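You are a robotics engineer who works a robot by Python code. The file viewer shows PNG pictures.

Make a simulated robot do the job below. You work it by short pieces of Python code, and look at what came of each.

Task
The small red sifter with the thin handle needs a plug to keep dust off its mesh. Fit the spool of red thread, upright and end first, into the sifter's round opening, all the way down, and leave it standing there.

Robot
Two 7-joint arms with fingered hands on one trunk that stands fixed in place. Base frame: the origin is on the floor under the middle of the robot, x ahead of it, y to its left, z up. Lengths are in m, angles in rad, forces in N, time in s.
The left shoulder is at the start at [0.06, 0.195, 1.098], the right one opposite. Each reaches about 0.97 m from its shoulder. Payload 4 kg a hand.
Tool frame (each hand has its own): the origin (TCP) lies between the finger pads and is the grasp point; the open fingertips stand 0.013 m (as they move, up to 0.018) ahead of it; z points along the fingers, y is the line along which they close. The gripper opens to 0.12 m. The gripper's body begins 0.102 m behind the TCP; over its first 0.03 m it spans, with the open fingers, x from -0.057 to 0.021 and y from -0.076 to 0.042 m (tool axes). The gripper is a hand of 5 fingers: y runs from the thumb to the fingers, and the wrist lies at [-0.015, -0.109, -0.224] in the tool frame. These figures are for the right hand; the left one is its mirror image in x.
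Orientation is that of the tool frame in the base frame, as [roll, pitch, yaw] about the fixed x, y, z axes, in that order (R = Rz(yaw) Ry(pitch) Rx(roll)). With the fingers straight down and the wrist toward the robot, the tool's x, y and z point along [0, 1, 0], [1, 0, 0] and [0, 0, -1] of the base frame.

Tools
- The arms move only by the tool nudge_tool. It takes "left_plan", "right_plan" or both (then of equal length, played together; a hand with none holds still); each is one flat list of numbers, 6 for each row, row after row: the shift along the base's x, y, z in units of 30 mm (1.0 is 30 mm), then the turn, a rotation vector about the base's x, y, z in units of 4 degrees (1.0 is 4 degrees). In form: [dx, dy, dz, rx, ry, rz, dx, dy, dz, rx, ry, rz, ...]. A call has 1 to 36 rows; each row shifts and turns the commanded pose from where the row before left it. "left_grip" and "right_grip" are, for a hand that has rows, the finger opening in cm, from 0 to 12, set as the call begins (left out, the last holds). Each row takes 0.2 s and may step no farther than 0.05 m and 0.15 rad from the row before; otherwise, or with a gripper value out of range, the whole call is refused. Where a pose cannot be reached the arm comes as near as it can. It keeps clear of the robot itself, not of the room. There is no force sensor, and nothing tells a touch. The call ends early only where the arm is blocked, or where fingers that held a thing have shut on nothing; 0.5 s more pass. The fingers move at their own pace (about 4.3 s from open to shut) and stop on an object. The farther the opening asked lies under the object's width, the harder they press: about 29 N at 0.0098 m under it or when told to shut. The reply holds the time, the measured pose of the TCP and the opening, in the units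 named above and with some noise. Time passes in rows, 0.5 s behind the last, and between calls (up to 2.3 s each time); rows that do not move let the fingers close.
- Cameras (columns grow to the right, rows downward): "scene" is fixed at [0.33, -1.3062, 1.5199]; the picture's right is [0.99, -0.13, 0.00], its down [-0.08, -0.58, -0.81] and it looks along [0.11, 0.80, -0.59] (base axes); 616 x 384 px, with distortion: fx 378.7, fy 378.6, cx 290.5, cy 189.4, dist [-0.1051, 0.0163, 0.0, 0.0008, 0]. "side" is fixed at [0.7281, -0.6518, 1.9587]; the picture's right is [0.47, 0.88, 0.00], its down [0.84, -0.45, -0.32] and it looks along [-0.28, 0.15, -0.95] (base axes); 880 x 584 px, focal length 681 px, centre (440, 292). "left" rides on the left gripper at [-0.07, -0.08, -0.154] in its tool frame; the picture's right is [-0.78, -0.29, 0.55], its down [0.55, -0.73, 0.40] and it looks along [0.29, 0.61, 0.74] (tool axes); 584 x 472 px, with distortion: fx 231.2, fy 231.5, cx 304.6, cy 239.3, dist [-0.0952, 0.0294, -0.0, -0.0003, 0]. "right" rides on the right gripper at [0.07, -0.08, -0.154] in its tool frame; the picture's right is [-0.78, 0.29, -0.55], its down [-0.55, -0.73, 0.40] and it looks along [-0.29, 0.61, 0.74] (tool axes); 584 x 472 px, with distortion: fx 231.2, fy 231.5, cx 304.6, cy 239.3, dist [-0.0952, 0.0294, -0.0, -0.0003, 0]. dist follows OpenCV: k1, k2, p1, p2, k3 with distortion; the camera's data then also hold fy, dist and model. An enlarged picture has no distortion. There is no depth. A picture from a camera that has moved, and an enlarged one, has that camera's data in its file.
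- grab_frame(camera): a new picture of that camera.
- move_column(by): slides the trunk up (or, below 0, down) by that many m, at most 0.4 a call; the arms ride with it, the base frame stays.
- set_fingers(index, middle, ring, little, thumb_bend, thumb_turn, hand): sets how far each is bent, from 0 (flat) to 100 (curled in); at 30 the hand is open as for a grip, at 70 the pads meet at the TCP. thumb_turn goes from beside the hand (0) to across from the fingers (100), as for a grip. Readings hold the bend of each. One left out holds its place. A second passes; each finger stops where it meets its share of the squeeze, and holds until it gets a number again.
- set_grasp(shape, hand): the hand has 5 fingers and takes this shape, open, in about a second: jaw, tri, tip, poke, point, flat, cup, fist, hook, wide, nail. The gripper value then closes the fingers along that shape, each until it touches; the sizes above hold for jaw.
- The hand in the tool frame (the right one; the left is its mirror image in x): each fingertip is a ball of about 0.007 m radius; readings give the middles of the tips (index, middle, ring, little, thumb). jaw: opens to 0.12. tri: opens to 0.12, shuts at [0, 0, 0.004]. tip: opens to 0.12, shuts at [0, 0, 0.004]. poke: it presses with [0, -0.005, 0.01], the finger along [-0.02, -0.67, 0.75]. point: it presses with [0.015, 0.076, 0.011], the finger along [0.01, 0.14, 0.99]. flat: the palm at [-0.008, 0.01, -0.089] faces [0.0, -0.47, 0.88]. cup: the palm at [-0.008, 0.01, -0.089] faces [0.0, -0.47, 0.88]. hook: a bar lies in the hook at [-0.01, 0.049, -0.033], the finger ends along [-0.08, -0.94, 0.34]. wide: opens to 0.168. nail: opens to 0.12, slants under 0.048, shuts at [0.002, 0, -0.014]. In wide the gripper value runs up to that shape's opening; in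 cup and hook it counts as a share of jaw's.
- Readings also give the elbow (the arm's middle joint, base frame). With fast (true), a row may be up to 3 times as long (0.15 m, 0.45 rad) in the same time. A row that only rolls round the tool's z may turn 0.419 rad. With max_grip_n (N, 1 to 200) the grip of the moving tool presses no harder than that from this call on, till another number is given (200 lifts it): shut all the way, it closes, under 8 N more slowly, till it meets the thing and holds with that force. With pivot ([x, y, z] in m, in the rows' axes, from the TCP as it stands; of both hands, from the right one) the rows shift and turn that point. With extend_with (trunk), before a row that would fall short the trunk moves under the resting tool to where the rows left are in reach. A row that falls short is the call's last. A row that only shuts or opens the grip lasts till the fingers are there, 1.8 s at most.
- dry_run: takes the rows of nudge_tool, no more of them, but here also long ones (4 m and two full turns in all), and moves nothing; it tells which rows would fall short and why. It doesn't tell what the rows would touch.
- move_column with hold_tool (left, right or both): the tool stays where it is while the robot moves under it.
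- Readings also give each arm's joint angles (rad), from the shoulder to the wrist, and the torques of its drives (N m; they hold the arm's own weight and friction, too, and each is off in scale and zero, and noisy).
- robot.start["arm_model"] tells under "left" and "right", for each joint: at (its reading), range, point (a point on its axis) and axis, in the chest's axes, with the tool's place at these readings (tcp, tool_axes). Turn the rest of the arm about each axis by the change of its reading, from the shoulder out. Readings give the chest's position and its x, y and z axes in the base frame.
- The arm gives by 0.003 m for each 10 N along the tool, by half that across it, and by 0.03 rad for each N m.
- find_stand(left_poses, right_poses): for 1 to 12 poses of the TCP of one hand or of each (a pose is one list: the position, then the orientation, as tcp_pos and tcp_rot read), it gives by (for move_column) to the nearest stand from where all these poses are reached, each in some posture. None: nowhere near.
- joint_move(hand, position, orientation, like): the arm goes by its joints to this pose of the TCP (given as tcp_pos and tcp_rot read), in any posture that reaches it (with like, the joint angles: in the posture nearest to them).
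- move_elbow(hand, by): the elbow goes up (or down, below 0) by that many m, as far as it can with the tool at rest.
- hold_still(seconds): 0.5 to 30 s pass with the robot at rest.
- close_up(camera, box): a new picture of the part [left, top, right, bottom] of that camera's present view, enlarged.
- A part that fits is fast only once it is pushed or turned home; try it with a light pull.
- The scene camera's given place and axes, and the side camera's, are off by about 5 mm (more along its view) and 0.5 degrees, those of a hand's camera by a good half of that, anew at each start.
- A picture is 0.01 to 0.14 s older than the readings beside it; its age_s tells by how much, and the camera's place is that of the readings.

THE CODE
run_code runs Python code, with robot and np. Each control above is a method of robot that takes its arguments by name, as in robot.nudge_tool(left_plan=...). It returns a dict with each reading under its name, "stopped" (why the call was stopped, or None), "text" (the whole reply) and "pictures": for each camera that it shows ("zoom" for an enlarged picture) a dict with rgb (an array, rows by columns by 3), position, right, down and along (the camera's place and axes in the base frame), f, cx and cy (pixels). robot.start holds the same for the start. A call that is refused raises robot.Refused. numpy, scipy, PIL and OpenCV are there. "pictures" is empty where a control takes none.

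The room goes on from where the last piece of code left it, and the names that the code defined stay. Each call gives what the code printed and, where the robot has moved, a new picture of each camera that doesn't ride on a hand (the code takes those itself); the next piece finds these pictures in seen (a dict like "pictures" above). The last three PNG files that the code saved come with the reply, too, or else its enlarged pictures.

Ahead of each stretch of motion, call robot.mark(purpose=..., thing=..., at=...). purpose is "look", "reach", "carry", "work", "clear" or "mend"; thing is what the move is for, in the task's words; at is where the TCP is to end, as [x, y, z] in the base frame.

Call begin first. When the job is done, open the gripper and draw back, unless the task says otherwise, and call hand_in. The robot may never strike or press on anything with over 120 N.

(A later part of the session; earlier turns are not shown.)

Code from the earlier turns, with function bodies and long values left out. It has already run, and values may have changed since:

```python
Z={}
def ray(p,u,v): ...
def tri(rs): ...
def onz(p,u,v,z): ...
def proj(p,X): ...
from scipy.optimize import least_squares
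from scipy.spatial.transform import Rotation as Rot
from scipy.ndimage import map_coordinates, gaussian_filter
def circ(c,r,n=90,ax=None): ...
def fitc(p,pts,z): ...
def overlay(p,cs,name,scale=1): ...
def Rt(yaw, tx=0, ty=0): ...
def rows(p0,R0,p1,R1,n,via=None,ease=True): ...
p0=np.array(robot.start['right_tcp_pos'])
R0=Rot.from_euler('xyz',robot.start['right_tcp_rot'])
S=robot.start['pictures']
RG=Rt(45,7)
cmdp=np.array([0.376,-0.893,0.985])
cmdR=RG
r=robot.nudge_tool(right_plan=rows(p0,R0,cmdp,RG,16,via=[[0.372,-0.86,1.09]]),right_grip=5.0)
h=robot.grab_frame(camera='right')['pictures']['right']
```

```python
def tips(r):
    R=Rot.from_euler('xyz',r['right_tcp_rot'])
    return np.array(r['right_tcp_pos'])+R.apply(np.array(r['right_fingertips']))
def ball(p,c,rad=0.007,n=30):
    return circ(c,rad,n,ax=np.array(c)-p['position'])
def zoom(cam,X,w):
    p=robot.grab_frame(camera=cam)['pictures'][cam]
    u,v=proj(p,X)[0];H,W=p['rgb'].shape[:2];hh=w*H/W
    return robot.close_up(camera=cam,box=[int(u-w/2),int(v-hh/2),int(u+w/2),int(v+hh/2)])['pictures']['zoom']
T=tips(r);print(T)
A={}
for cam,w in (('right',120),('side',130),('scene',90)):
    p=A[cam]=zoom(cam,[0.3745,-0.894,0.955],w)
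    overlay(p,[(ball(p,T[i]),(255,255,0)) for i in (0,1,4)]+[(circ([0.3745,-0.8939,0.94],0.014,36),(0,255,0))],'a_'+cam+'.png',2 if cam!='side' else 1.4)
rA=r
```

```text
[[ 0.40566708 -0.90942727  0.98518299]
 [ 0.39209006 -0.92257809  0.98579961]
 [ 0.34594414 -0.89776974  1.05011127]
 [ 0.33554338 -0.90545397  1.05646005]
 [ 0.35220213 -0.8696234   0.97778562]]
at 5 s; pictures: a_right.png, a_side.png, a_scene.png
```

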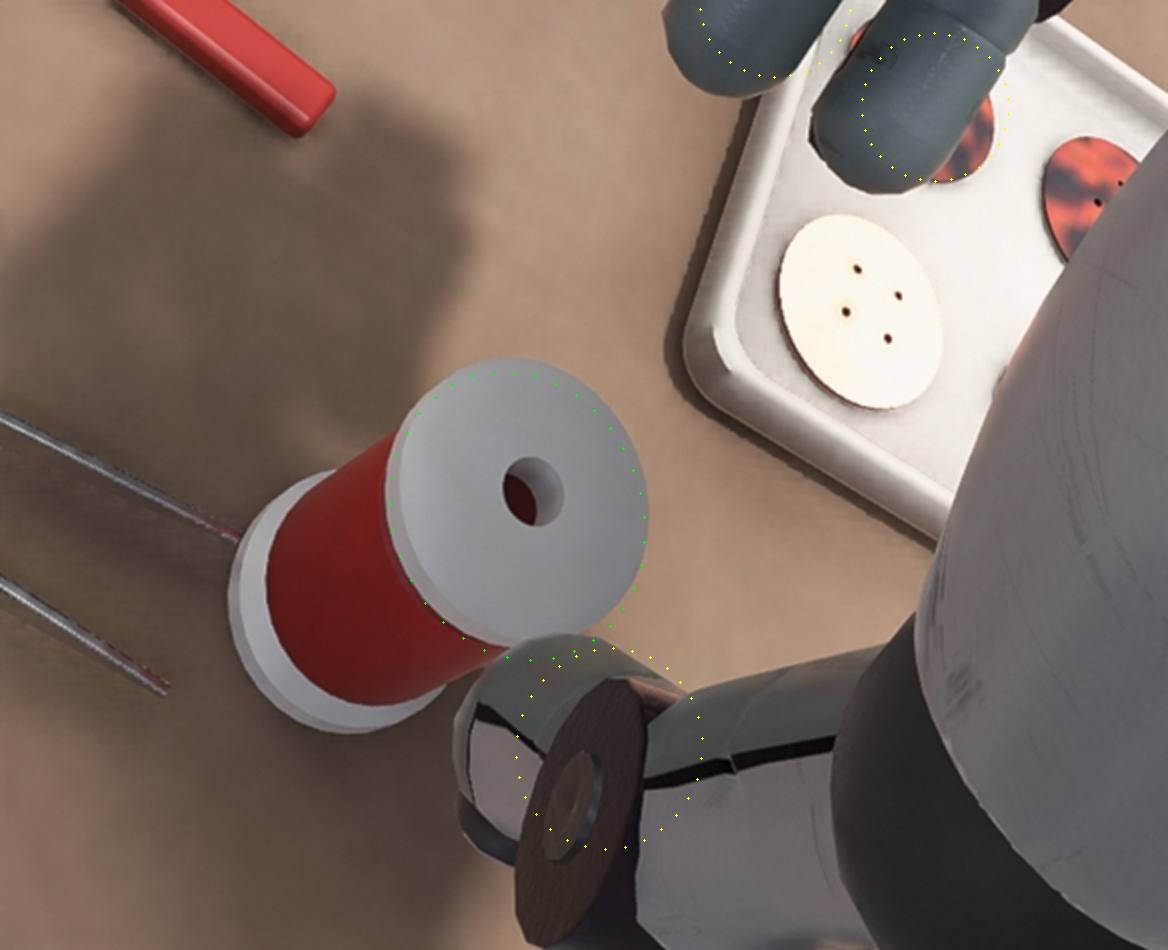

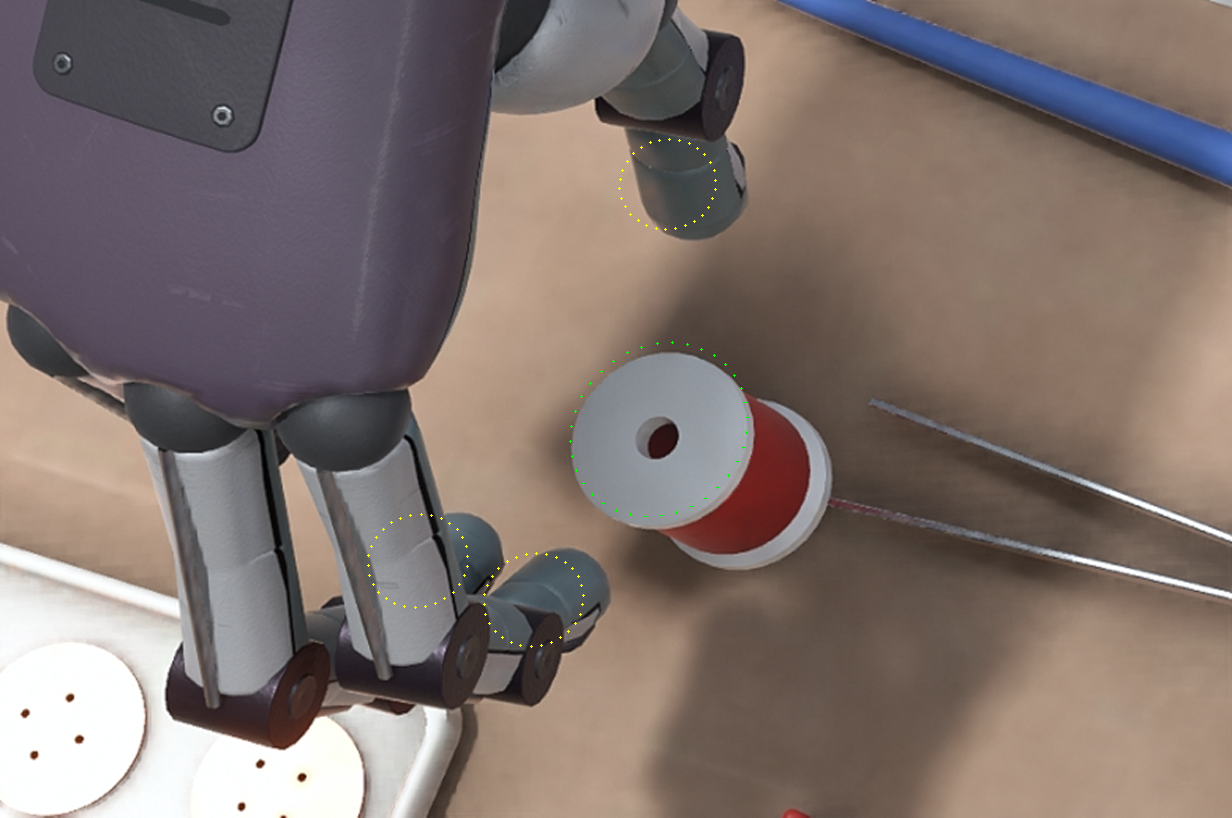

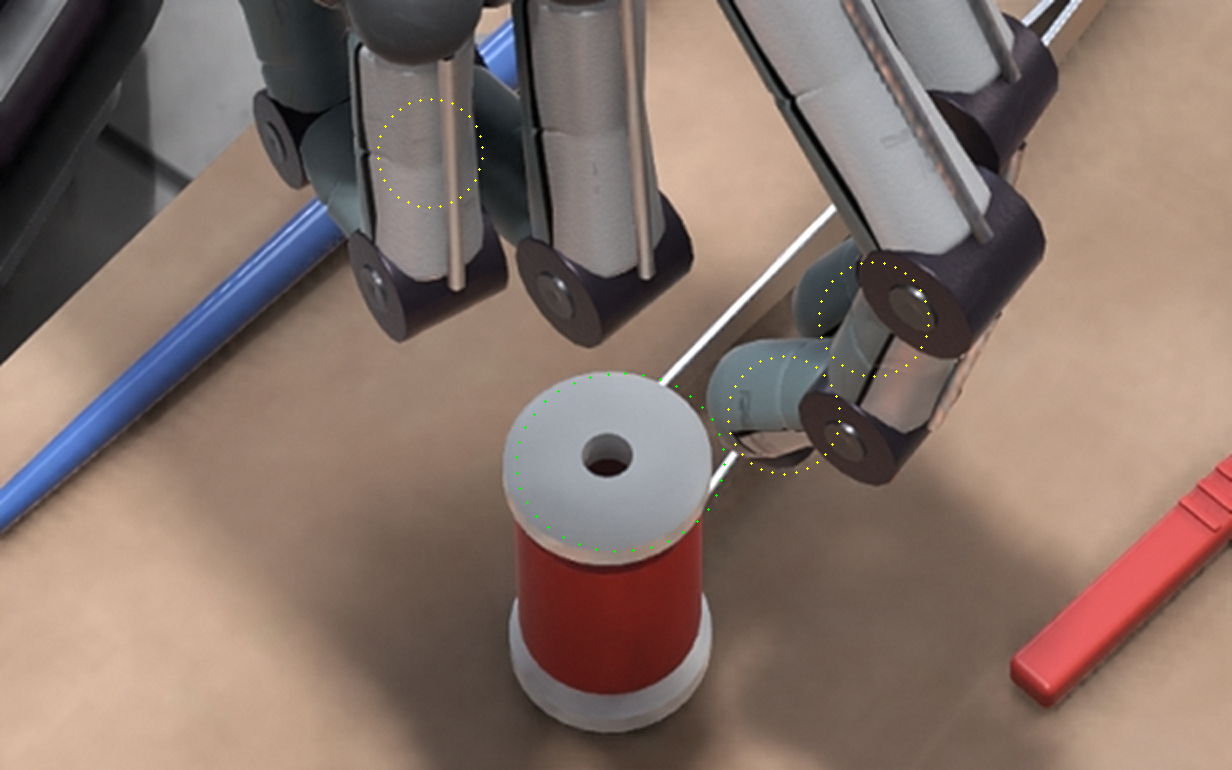

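```python
obs={'side':{0:(565,592),1:(458,556),4:(693,188),'sp':(657,437.5)},
     'right':{0:(733,28),1:(882,125),4:(560,742),'sp':(533,491)},
     'scene':{0:(850,298),1:(765,397),'sp':(607,455)}}
sc={'side':1.4,'right':2,'scene':2}
for k in (0,1,4,'sp'):
    x,e=tri([ray(A[c],obs[c][k][0]/sc[c],obs[c][k][1]/sc[c]) for c in obs if k in obs[c]])
    print(k,x.round(4),np.round(e,4),(x-T[k]).round(4) if k!='sp' else '')
off={}
for c in obs:
    ds=[]
    for k in (0,1,4):
        if k in obs[c]:
            o,d=ray(A[c],obs[c][k][0]/sc[c],obs[c][k][1]/sc[c]);v=T[k]-o
            ds.append(v-d*(v@d))
    off[c]=np.mean(ds,0);print(c,np.round(ds,4))
def cor(p,c): 
    q=dict(p);q['position']=p['position']+off[c];return q
print(tri([ray(cor(A[c],c),obs[c]['sp'][0]/sc[c],obs[c]['sp'][1]/sc[c]) for c in obs]))
print('sifter',tri([ray(cor(Z['side_si'],'side'),457.5,281),ray(cor(Z['sc_si'],'scene'),346.5,154),ray(cor(h,'right'),362/2,398.5/2)]))
A['si']=zoom('right',[0.5127,-0.8482,0.91],90)
```

```text
0 [ 0.4047 -0.9051  0.983 ] [0.0015 0.0002 0.0013] [-0.0009  0.0044 -0.0022]
1 [ 0.392  -0.9178  0.9826] [0.0012 0.0004 0.0015] [-0.0001  0.0047 -0.0032]
4 [ 0.354  -0.8668  0.9761] [0.0001 0.0001] [ 0.0018  0.0028 -0.0017]
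sp [ 0.3749 -0.8944  0.9415] [0.0013 0.0009 0.0021] 
side [[-0.0008 -0.0042  0.0014]
 [-0.0016 -0.0051  0.0019]
 [-0.002  -0.0029  0.0014]]
right [[ 0.0008 -0.0032  0.0032]
 [-0.0004 -0.0038  0.0037]
 [-0.0017 -0.0027  0.0017]]
scene [[ 0.0026 -0.0024 -0.0015]
 [ 0.002  -0.002  -0.0012]]
(array([ 0.37504033, -0.89846503,  0.94365677]), [np.float64(0.00020592473919048526), np.float64(0.00030656774565487687), np.float64(0.00022835335633204274)])
sifter (array([ 0.51272808, -0.85224372,  0.91956982]), [np.float64(0.0006260062069696755), np.float64(0.00046138087075926586), np.float64(0.0005745516127058551)])
at 5 s; pictures: 079_zoom.png
```

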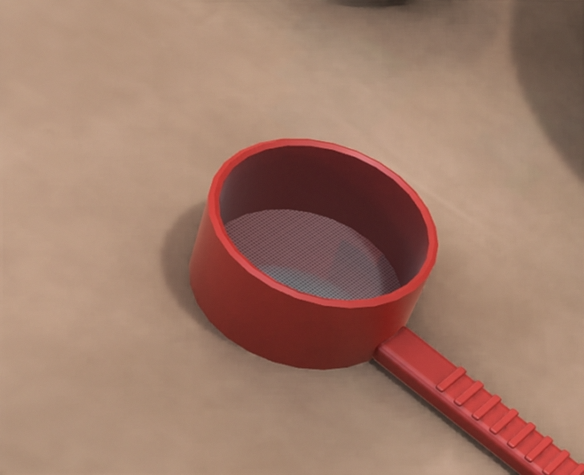

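```python
SP=np.array([0.3750,-0.8985,0.9437]);SI=np.array([0.5127,-0.8522,0.9200])
g=np.array([0,0.001,0.0044])
tgt=np.array([SP[0],SP[1],0.9338])-RG.apply(g)
print(tgt)
def brief(r):
    print('stopped',r['stopped'],'t',r['clock'])
    for k in ('tcp_pos','tcp_rot','finger_gap','bend','fingertips','joint angles','joint torques'): print(k,r['right_'+k])
def go(p,R=None,n=5,via=None,**kw):
    global cmdp,cmdR
    R=cmdR if R is None else R
    r=robot.nudge_tool(right_plan=rows(cmdp,cmdR,p,R,n,via),**kw)
    cmdp=np.array(p,float);cmdR=R;brief(r);return r
robot.mark(purpose='reach',thing='spool of red thread',at=[float(x) for x in tgt])
r=go(tgt+[0.0002,0,-0.0006],n=6,right_grip=4.2)
T=tips(r);print(T)
B={}
for cam,w in (('right',120),('side',90),('scene',80)):
    p=B[cam]=cor(zoom(cam,SP-[0,0,0.015],w),cam)
    overlay(p,[(ball(p,T[i]),(255,255,0)) for i in (0,1,4)]+[(circ(SP,0.014,36),(0,255,0))],'b_'+cam+'.png',1.6 if cam!='side' else 1.2)
```

```text
[ 0.373919   -0.897419    0.93804533]
stopped None t 7.0
tcp_pos [0.3723, -0.8958, 0.9381]
tcp_rot [3.022, 0.001, 0.789]
finger_gap 0.041
bend [56.0, 56.0, 95.0, 96.0, 57.0, 100.0]
fingertips [[0.0093, 0.0281, 0.005], [-0.0094, 0.0274, 0.0051], [-0.0235, -0.01, -0.0656], [-0.0372, -0.0112, -0.0721], [0.0002, -0.0293, 0.0044]]
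joint angles [0.88, 0.716, -0.525, 0.901, 0.808, 0.635, -0.845]
joint torques [-3.92, -25.68, -1.55, -9.34, -0.3, -0.75, -0.03]
[[ 0.39907326 -0.9092783   0.93647896]
 [ 0.38541322 -0.9220676   0.93631486]
 [ 0.34318807 -0.89992188  1.00206183]
 [ 0.33214428 -0.90825377  1.00838593]
 [ 0.3521637  -0.87553749  0.93023551]]
at 7 s; pictures: scene, side, b_right.png, b_side.png, b_scene.png
```

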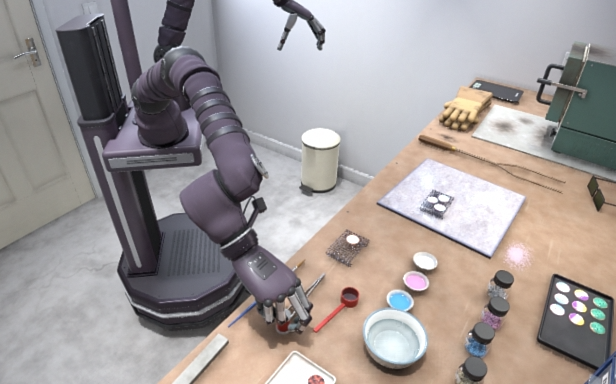

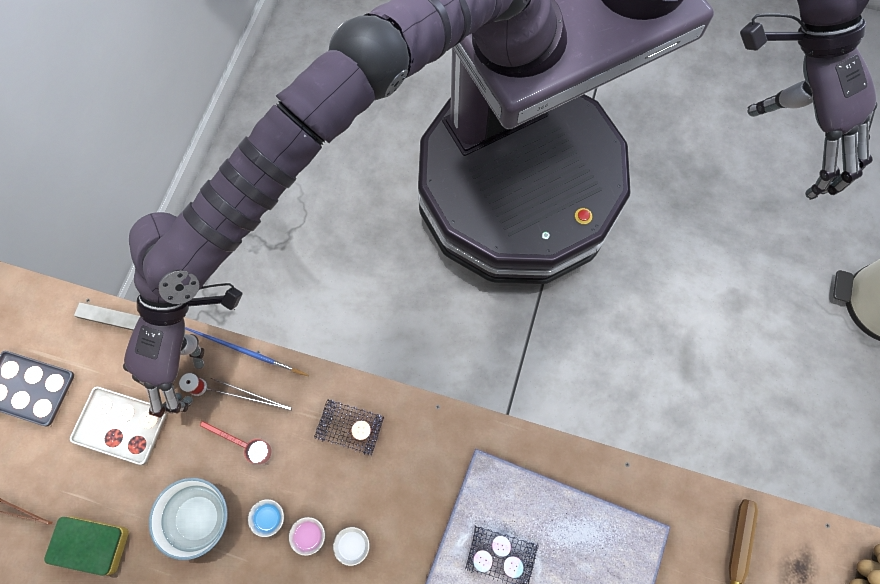

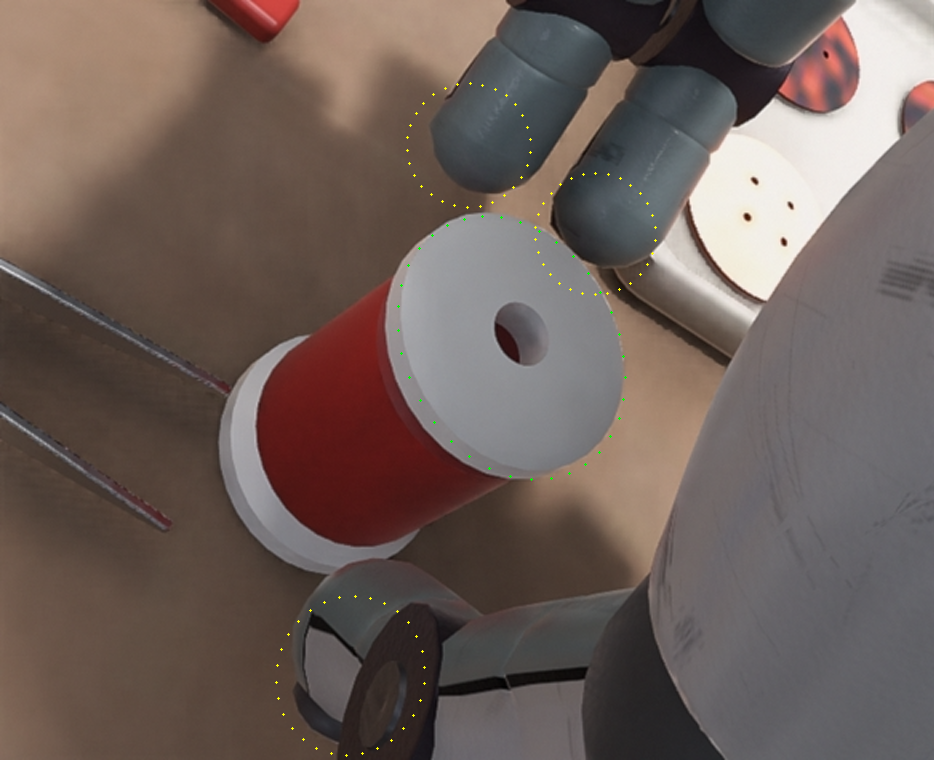

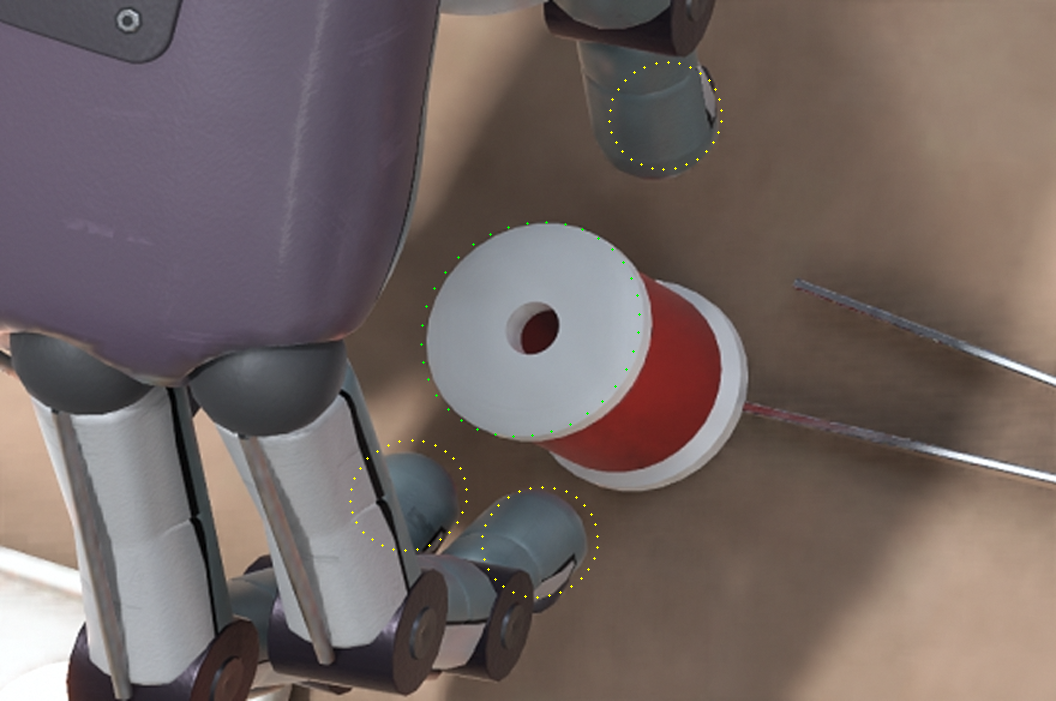

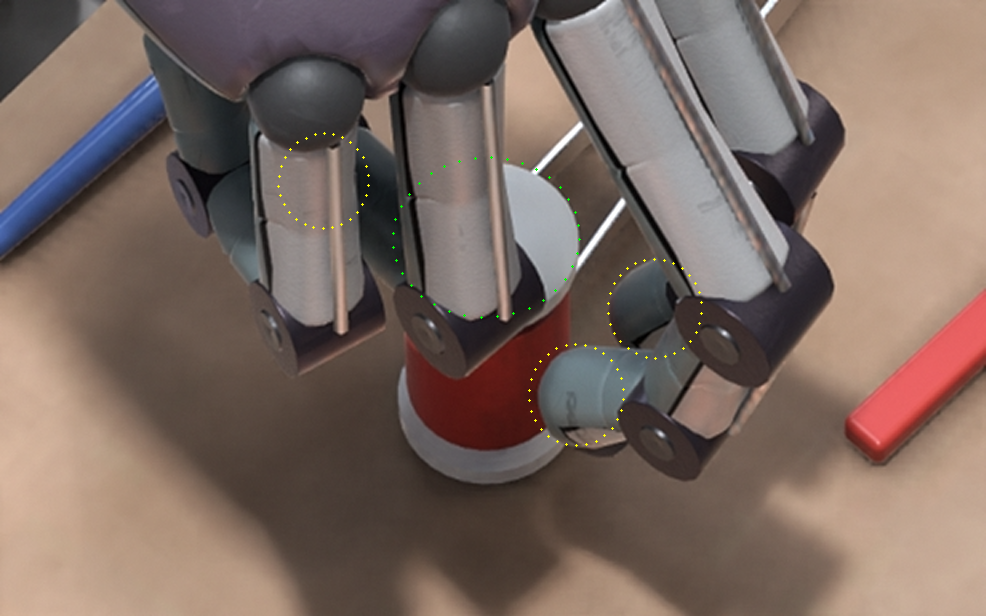

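```python
r=go(cmdp+[0.0016,-0.0014,0.0003],n=3,right_grip=0,max_grip_n=7)
print(r['text'])
def look(X,name,cs=lambda p:[],ws=(120,90,80)):
    D={}
    for cam,w in zip(('right','side','scene'),ws):
        p=D[cam]=cor(zoom(cam,X,w),cam)
        overlay(p,cs(p),name+'_'+cam+'.png',1.6 if cam!='side' else 1.2)
    return D
T=tips(r)
C=look(SP-[0,0,0.015],'c',lambda p:[(circ(SP,0.014,36),(0,255,0))])
```

```text
stopped None t 9.4
tcp_pos [0.3744, -0.8983, 0.9381]
tcp_rot [3.022, 0.003, 0.789]
finger_gap 0.0097
bend [70.0, 67.0, 100.0, 100.0, 65.0, 100.0]
fingertips [[0.0091, 0.0062, 0.0047], [-0.0092, 0.0118, 0.0052], [-0.0233, -0.0069, -0.0764], [-0.037, -0.0081, -0.0827], [0.0002, -0.014, 0.0033]]
joint angles [0.881, 0.723, -0.525, 0.885, 0.805, 0.641, -0.836]
joint torques [-4.67, -26.67, -2.08, -9.29, -0.44, -0.72, 0.04]
clock: 9.4
left_tcp_pos: [0.535, -0.0376, 1.1734]
left_tcp_rot: [-3.139, -0.003, 1.572]
left_finger_gap: 0.12
left_shape: jaw
left_bend: [30.0, 30.0, 30.0, 30.0, 30.0, 97.0]
left_fingertips: [[-0.0059, 0.0666, 0.0047], [0.0112, 0.0676, 0.0045], [0.0276, 0.0681, -0.0005], [0.0428, 0.0695, -0.0181], [0.0002, -0.0679, 0.0023]]
left_joint angles: [-0.393, 0.314, 0.26, 1.581, 2.299, -1.023, -2.258]
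left_joint torques: [-5.84, -13.5, 3.44, -9.13, 0.21, 0.53, 0.1]
left_elbow: [0.1886, 0.2447, 1.4253]
right_tcp_pos: [0.3744, -0.8983, 0.9381]
right_tcp_rot: [3.022, 0.003, 0.789]
right_finger_gap: 0.0097
right_shape: tri
right_bend: [70.0, 67.0, 100.0, 100.0, 65.0, 100.0]
right_fingertips: [[0.0091, 0.0062, 0.0047], [-0.0092, 0.0118, 0.0052], [-0.0233, -0.0069, -0.0764], [-0.037, -0.0081, -0.0827], [0.0002, -0.014, 0.0033]]
right_joint angles: [0.881, 0.723, -0.525, 0.885, 0.805, 0.641, -0.836]
right_joint torques: [-4.67, -26.67, -2.08, -9.29, -0.44, -0.72, 0.04]
right_elbow: [0.2113, -0.4767, 1.2541]
right joints allow a turn about the tool's z of: [1.571, -0.524]
trunk travel left (down, up): [-0.52, 0.07]
chest position: [0.0023, -0.0019, 1.098]
chest axes: [[1.0, 0.0, -0.0015], [0.0, 1.0, 0.0019], [0.0015, -0.0019, 1.0]]
at 9 s; pictures: scene, side, c_right.png, c_side.png, c_scene.png
```

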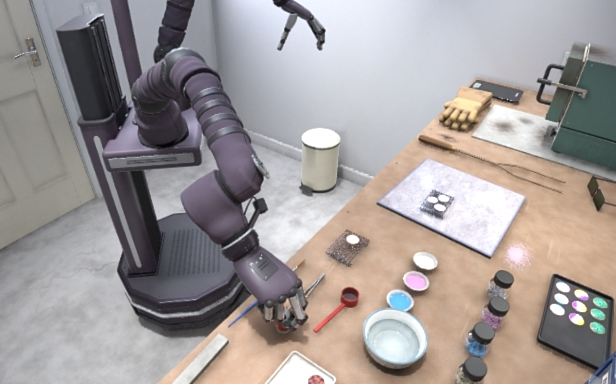

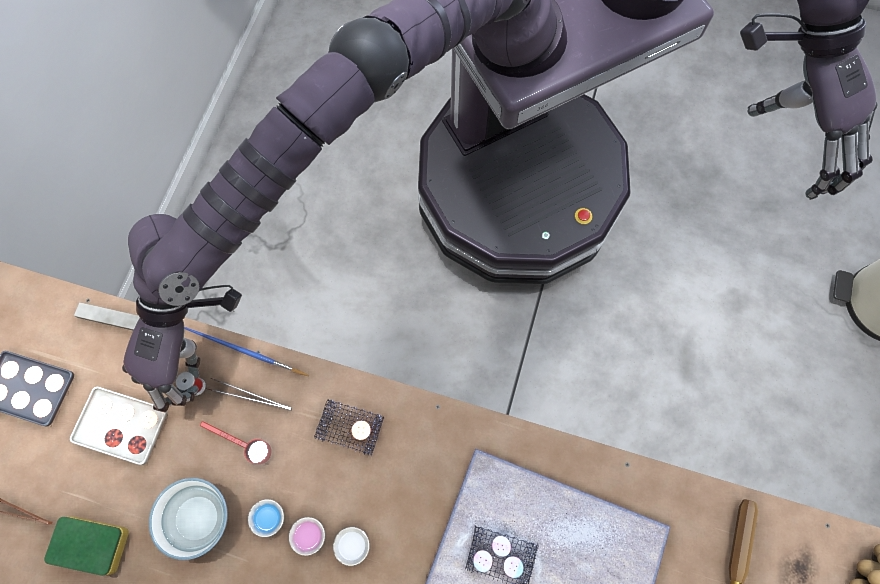

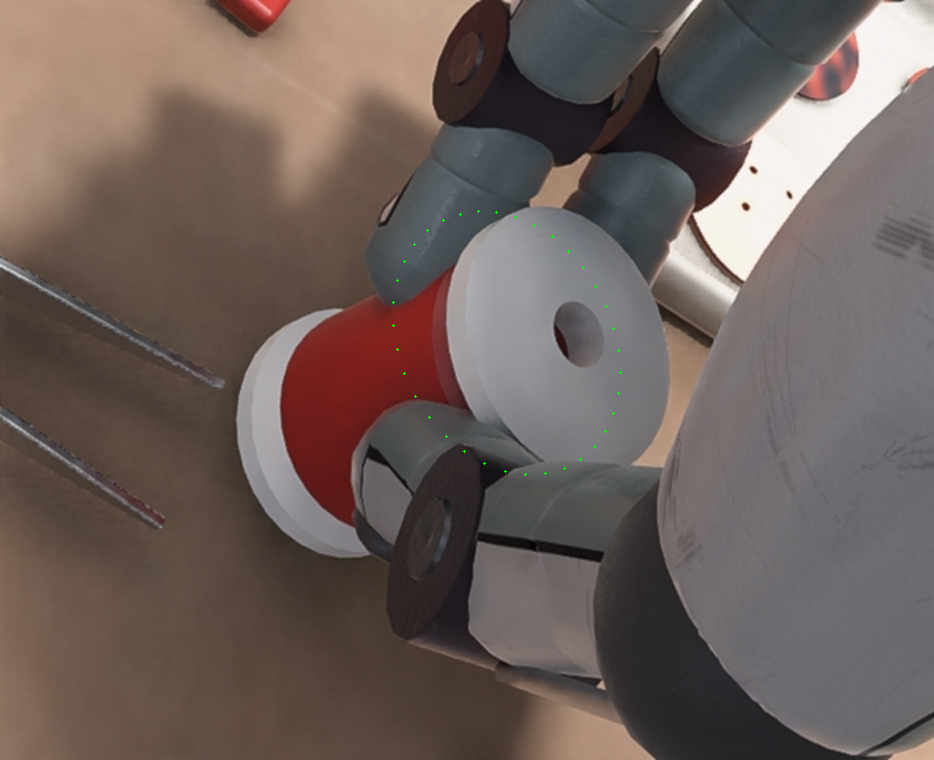

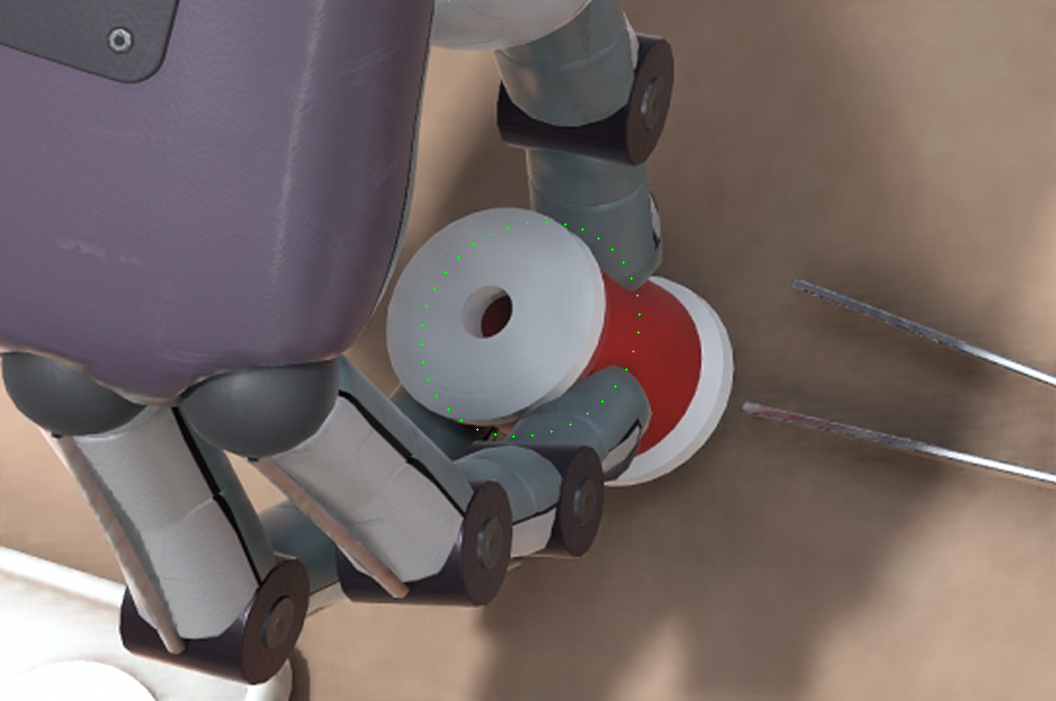

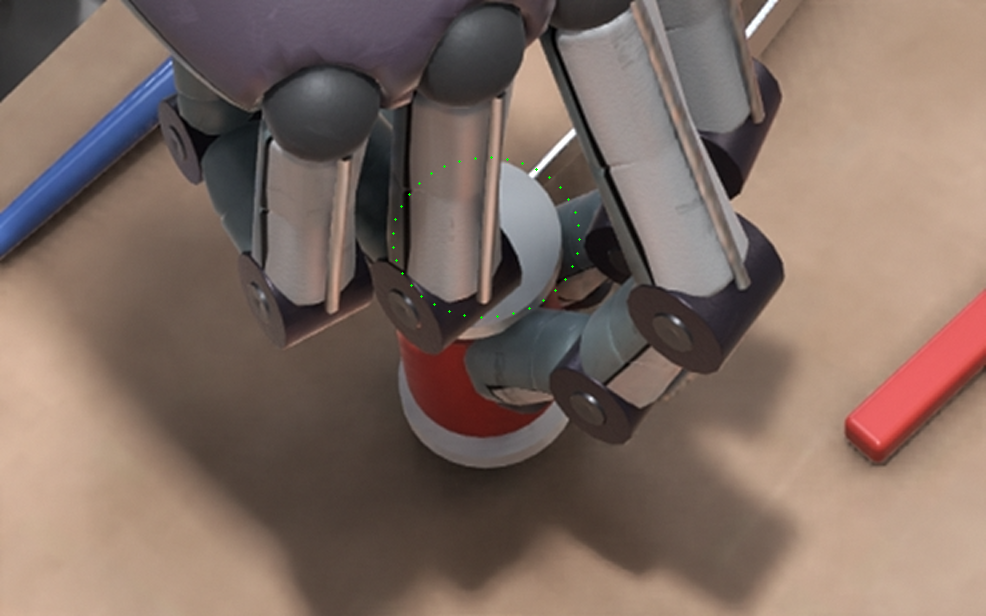

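```python
C=look(SP-[0,0,0.018],'c',ws=(96,60,60))
r=robot.grab_frame(camera='right');print(r['text'])
```

```text
taken
at 9 s; pictures: c_right.png, c_side.png, c_scene.png
```

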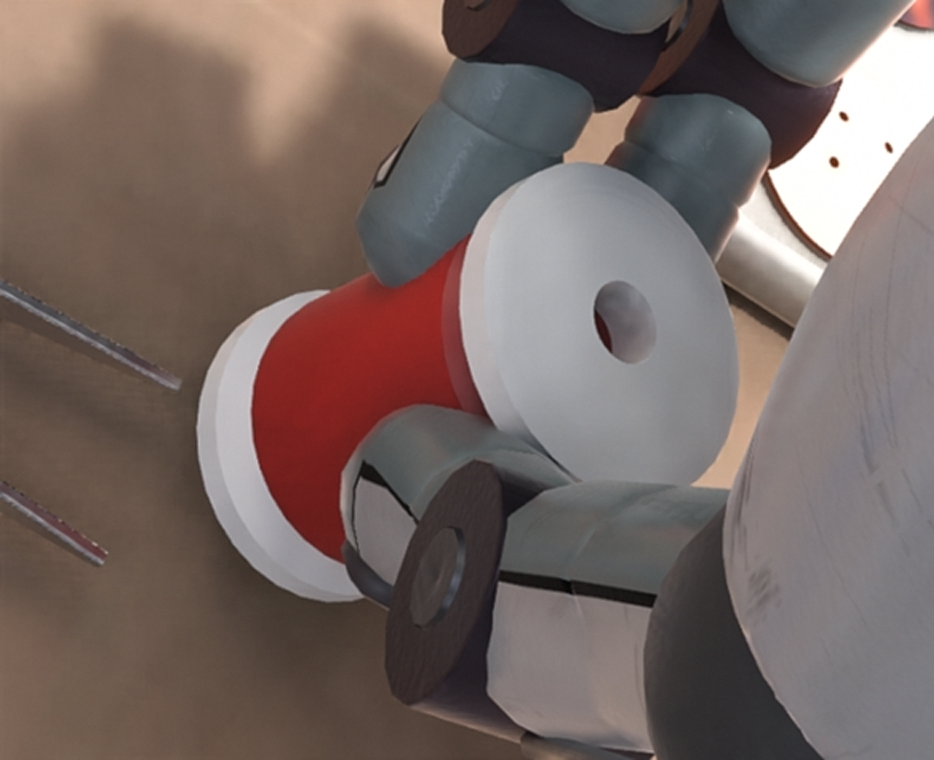

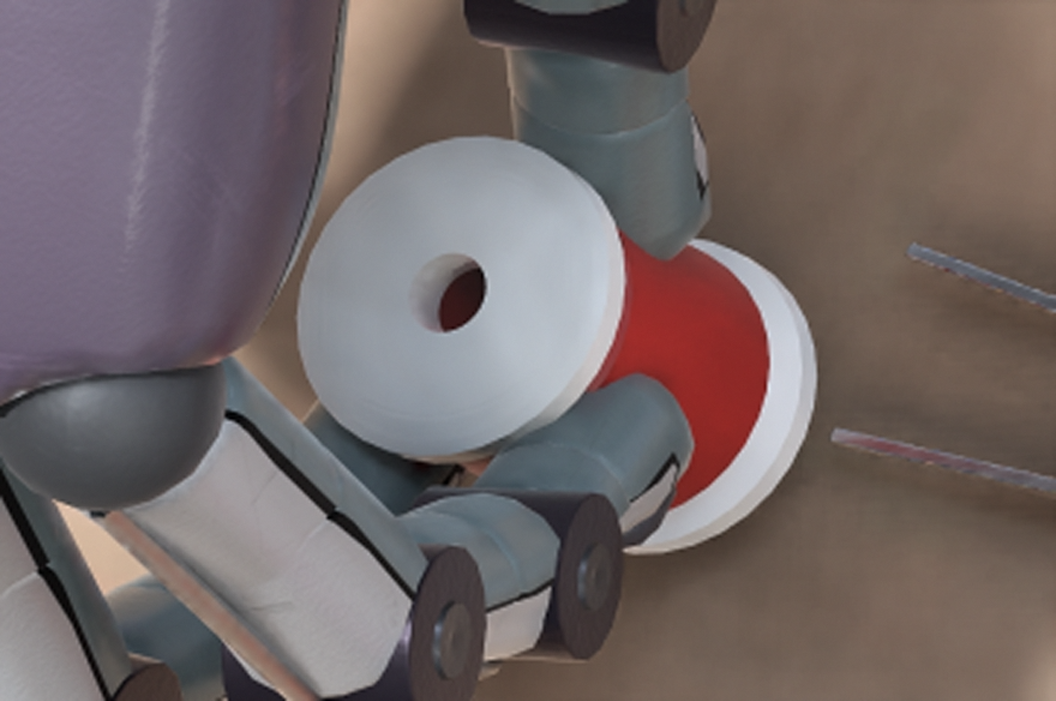

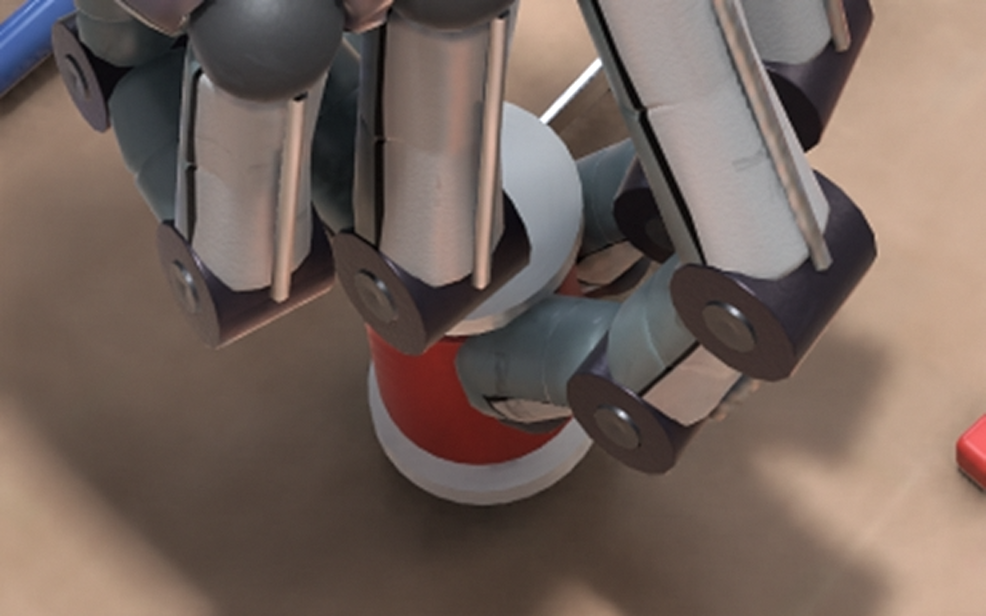

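```python
SC={'right':1.6,'side':1.2,'scene':1.6}
def snap(p,pts,s,rng=4):
    # snap hand-picked outline points to the strongest edge along the radial direction
    P=(np.array(pts,float)+.5)/s-.5
    Aq=np.c_[2*P,np.ones(len(P))];c=np.linalg.lstsq(Aq,(P**2).sum(1),rcond=None)[0][:2]
    im=gaussian_filter(p['rgb'].astype(float),(0.8,0.8,0));out=[]
    for q in P:
        n=(q-c)/np.linalg.norm(q-c);t=np.arange(-rng,rng+.01,.25);tt=np.array([-n[1],n[0]])
        v=np.mean([np.stack([map_coordinates(im[...,k],[q[1]+t*n[1]+j*tt[1],q[0]+t*n[0]+j*tt[0]],order=3) for k in range(3)],1) for j in (-1.5,0,1.5)],0)
        v=np.c_[v.mean(1),2*(v[:,0]-v[:,2])]
        gq=np.linalg.norm(np.gradient(v,axis=0),axis=1);out.append(q+n*t[gq.argmax()])
    return np.array(out)
def cres(p,P,c,rad,ax):
    Q=proj(p,circ(c,rad,720,ax));cc=Q.mean(0)
    d=np.linalg.norm(P[:,None]-Q[None],axis=2);i=d.argmin(1)
    tg=Q[(i+1)%720]-Q[i-1];n=np.c_[tg[:,1],-tg[:,0]];n/=np.linalg.norm(n,axis=1)[:,None]
    n*=np.sign(((Q[i]-cc)*n).sum(1))[:,None]
    return ((P-Q[i])*n).sum(1)*((np.array(c)-p['position'])@p['along'])/p['f']*1000
def prep(D,O):
    return {c:{k:(snap(D[c],v,SC[c]) if k!='hole' else (np.array(v)+.5)/SC[c]-.5) for k,v in o.items()} for c,o in O.items()}
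def spres(D,O,top,ax,rad,H,doff=None):
    out=[]
    for c,o in O.items():
        p=dict(D[c])
        if doff is not None:p['position']=p['position']+doff[c]
        if 'hole' in o: out+=list((proj(p,top)[0]-o['hole'])*((top-p['position'])@p['along'])/p['f']*1000)
        if 'top' in o: out+=list(cres(p,o['top'],top,rad,ax))
        if 'bot' in o: out+=list(cres(p,o['bot'],top-H*ax,rad,ax))
    return np.array(out)
OB=prep(B,{'right':{'hole':(521,333.5),'top':[(485,213),(560,243),(610,305),(623,360),(600,440)],'bot':[(219,445),(232,385),(265,350),(240,520),(290,563)]},
 'side':{'hole':(532,327),'top':[(427,345),(460,262),(545,222),(450,410),(600,238)],'bot':[(747,375),(735,328),(725,443),(680,480),(632,491)]},
 'scene':{'top':[(520,166),(555,186),(578,232)],'bot':[(403,435),(435,470),(485,483),(530,472),(553,455)]}})
cams=['right','side','scene'];ez=np.array([0,0,1.])
def f(a):
    d={c:a[2+3*i:5+3*i]/1000 for i,c in enumerate(cams)}
    return np.r_[spres(B,OB,SP,ez,a[0]/1000,a[1]/1000,d),a[2:]*0.05]
s=least_squares(f,np.r_[14,41.5,np.zeros(9)],diff_step=None);print(s.x.round(2),s.fun.round(2))
RAD,HH=s.x[:2]/1000;doff={c:s.x[2+3*i:5+3*i]/1000 for i,c in enumerate(cams)}
def fitspool(D,O,top0):
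    def un(a):
        ax=np.array([a[3]/40,a[4]/40,1]);return top0+a[:3]/1000,ax/np.linalg.norm(ax)
    s=least_squares(lambda a:spres(D,O,*un(a),RAD,HH,doff),np.zeros(5),loss='soft_l1',f_scale=0.3)
    top,ax=un(s.x);print('top',top.round(4),'bot',(top-HH*ax).round(4),'ax',ax.round(3),'tilt',np.degrees(np.arccos(ax[2])).round(1),'rms',s.fun.std().round(2));return top,ax
fitspool(B,OB,SP)
OC=prep(C,{'right':{'hole':(625,322),'top':[(585,163),(650,189),(720,280),(738,370),(722,448)],'bot':[(197,425),(210,365),(245,320),(215,510),(275,583)]},
 'side':{'hole':(447,293),'top':[(298,320),(330,218),(400,155),(480,136),(320,400),(380,448)],'bot':[(817,375),(800,305),(795,460),(740,522),(665,552)]},
 'scene':{'top':[(520,107),(560,140),(582,200)],'bot':[(375,432),(415,485),(483,504),(545,487),(580,455)]}})
top,ax=fitspool(C,OC,SP)
for c in ('right','side'): fitspool(C,{k:v for k,v in OC.items() if k!=c},SP)
fitspool(C,{'right':OC['right']},SP)
```

```text
[13.87 41.58 -1.04  2.11  1.62 -0.4  -0.64 -0.55  0.16  0.23  0.49] [-0.34  0.09 -0.15 -0.04 -0.14 -0.15  0.07 -0.02  0.04  0.22 -0.03  0.04
  0.27  0.14 -0.04 -0.12 -0.11  0.07  0.02  0.08  0.1   0.02  0.01 -0.05
 -0.07  0.02  0.08  0.09 -0.01 -0.08  0.01  0.   -0.05  0.11  0.08 -0.02
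 -0.03 -0.03  0.01  0.01  0.02]
top [ 0.375  -0.8986  0.9437] bot [ 0.375  -0.8984  0.9021] ax [-0.001 -0.004  1.   ] tilt 0.2 rms 0.11
top [ 0.372  -0.9019  0.9484] bot [ 0.3753 -0.8982  0.9071] ax [-0.08  -0.091  0.993] tilt 7.0 rms 0.2
top [ 0.3721 -0.9018  0.9486] bot [ 0.3753 -0.8984  0.9072] ax [-0.078 -0.082  0.994] tilt 6.5 rms 0.1
top [ 0.372  -0.9022  0.9482] bot [ 0.3753 -0.8979  0.907 ] ax [-0.08  -0.102  0.992] tilt 7.4 rms 0.18
top [ 0.3718 -0.903   0.9479] bot [ 0.3752 -0.8976  0.9068] ax [-0.082 -0.129  0.988] tilt 8.8 rms 0.04
at 9 s; pictures: none, as the robot has not moved
```

```python
SC1=dict(SC)
DS={'side':cor(Z['side_si'],'side'),'scene':cor(Z['sc_si'],'scene'),'right':cor(A['si'],'right')}
OS={'side':{'out':[(298,295),(470,118),(350,168),(340,400),(385,435)],'in':[(313,293),(470,133),(350,388),(360,180),(603,268),(570,360),(500,418)],'mesh':[(358,310),(380,235),(440,172),(370,370)]},
 'scene':{'out':[(261,147),(340,85),(433,162),(290,99),(400,108)],'in':[(269,150),(340,91),(425,161),(352,217),(300,202),(400,203)],'mesh':[(290,157),(330,147),(375,157),(405,183)],'bot':[(255,215),(345,283),(400,265),(318,279)]},
 'right':{'out':[(208,195),(240,150),(295,139),(380,166),(437,245)],'in':[(219,200),(295,148),(427,245),(350,300),(260,268),(400,290)],'mesh':[(240,213),(280,209),(340,225),(390,265)],'bot':[(191,275),(225,330),(280,362),(330,368)]}}
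OS={c:{k:snap(DS[c],v,1,3) for k,v in o.items()} for c,o in OS.items()}
def f(a):
    c0=SI+a[:3]/1000;out=[]
    for c,o in OS.items():
        p=dict(DS[c]);p['position']=p['position']+(doff[c] if c!='right' else a[7:10]/1000)
        for k,P in o.items():
            rad,dz={'out':(a[3],0),'in':(a[4],0),'mesh':(a[4],a[5]),'bot':(a[3],a[6])}[k]
            out+=list(cres(p,P,c0-ez*dz/1000,rad/1000,ez))
    return np.r_[out,a[7:10]*0.03]
s=least_squares(f,[0,0,0,18,16.4,17,19,0,0,0],loss='soft_l1',f_scale=0.3);print(s.x.round(2),s.fun.std())
SI2=SI+s.x[:3]/1000;RO,RI,DEP,SH=s.x[3:7]/1000;print(SI2)
tcp=np.array([0.3744,-0.8983,0.9381]);Rm=Rot.from_euler('xyz',[3.022,0.003,0.789])
bot=top-HH*ax
v=np.cross(ax,ez);dR=Rot.from_rotvec(v/np.linalg.norm(v)*np.arccos(ax[2]))
R2=dR*cmdR
p2=SI2+[0,0,0.011]-dR.apply(bot-tcp)+(cmdp-tcp)
print(p2,R2.as_euler('xyz'))
ft=np.array([[0.0091,0.0062,0.0047],[-0.0092,0.0118,0.0052],[0.0002,-0.014,0.0033]])
print('tips over spool bottom',dR.apply(Rm.apply(ft)+tcp-bot))
via=[cmdp+[0,0,0.055],p2+[-0.01,-0.003,0.03]]
print(robot.dry_run(right_plan=rows(cmdp,cmdR,p2,R2,14,via)+rows(p2,R2,p2+[0.003,-0.003,-0.03],R2,3))['text'])
```

```text
[-0.16 -0.64  1.61 17.91 16.34 18.74 20.05 -0.9   1.26  2.2 ] 0.24703332116087842
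[ 0.51253949 -0.85283916  0.92161366]
[ 0.51544715 -0.85068508  0.96313478] [3.01216463 0.12124348 0.78495781]
tips over spool bottom [[ 0.01239757  0.00398416  0.02589695]
 [ 0.00360172 -0.01283843  0.0283736 ]
 [-0.0082681   0.01186693  0.02585114]]
every row is in reach
right fingertips at the last pose, as now bent (base frame): [[0.529, -0.852, 0.93], [0.52, -0.868, 0.932], [0.495, -0.852, 1.011], [0.485, -0.859, 1.019], [0.508, -0.844, 0.929]]
at 9 s; pictures: scene, side
```

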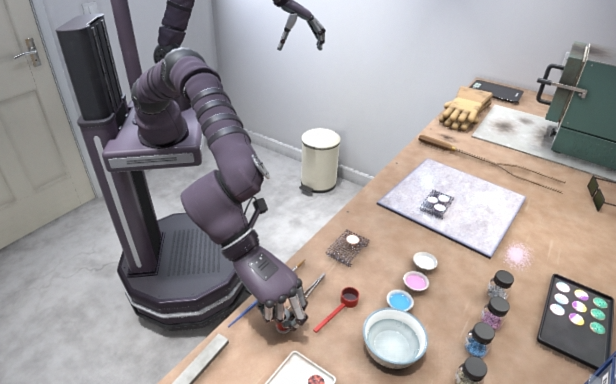

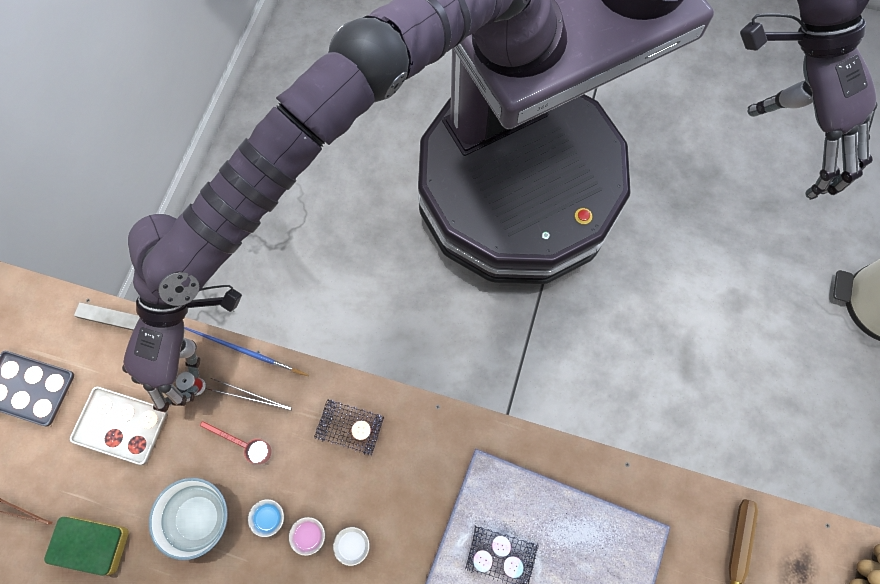

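```python
robot.mark(purpose='carry',thing='spool of red thread',at=[float(x) for x in p2-[0,0,0.029]])
r=go(p2,R2,14,via)
def mod(p):
    return [(circ(SI2,RO,36),(0,255,255))]
D=look(SI2+[0,0,0.018],'d',mod,ws=(130,70,75))
rD=r
```

```text
stopped None t 12.6
tcp_pos [0.5145, -0.8504, 0.9653]
tcp_rot [3.013, 0.124, 0.788]
finger_gap 0.0097
bend [70.0, 67.0, 100.0, 100.0, 65.0, 100.0]
fingertips [[0.0091, 0.0062, 0.0047], [-0.0088, 0.0113, 0.0041], [-0.024, -0.0061, -0.0779], [-0.0379, -0.007, -0.0833], [0.001, -0.0138, 0.0026]]
joint angles [0.515, 0.838, -0.757, 0.85, 0.546, 0.529, -0.426]
joint torques [-6.78, -25.03, -3.54, -9.3, -0.81, -1.04, -0.03]
at 13 s; pictures: scene, side, d_right.png, d_side.png, d_scene.png
```

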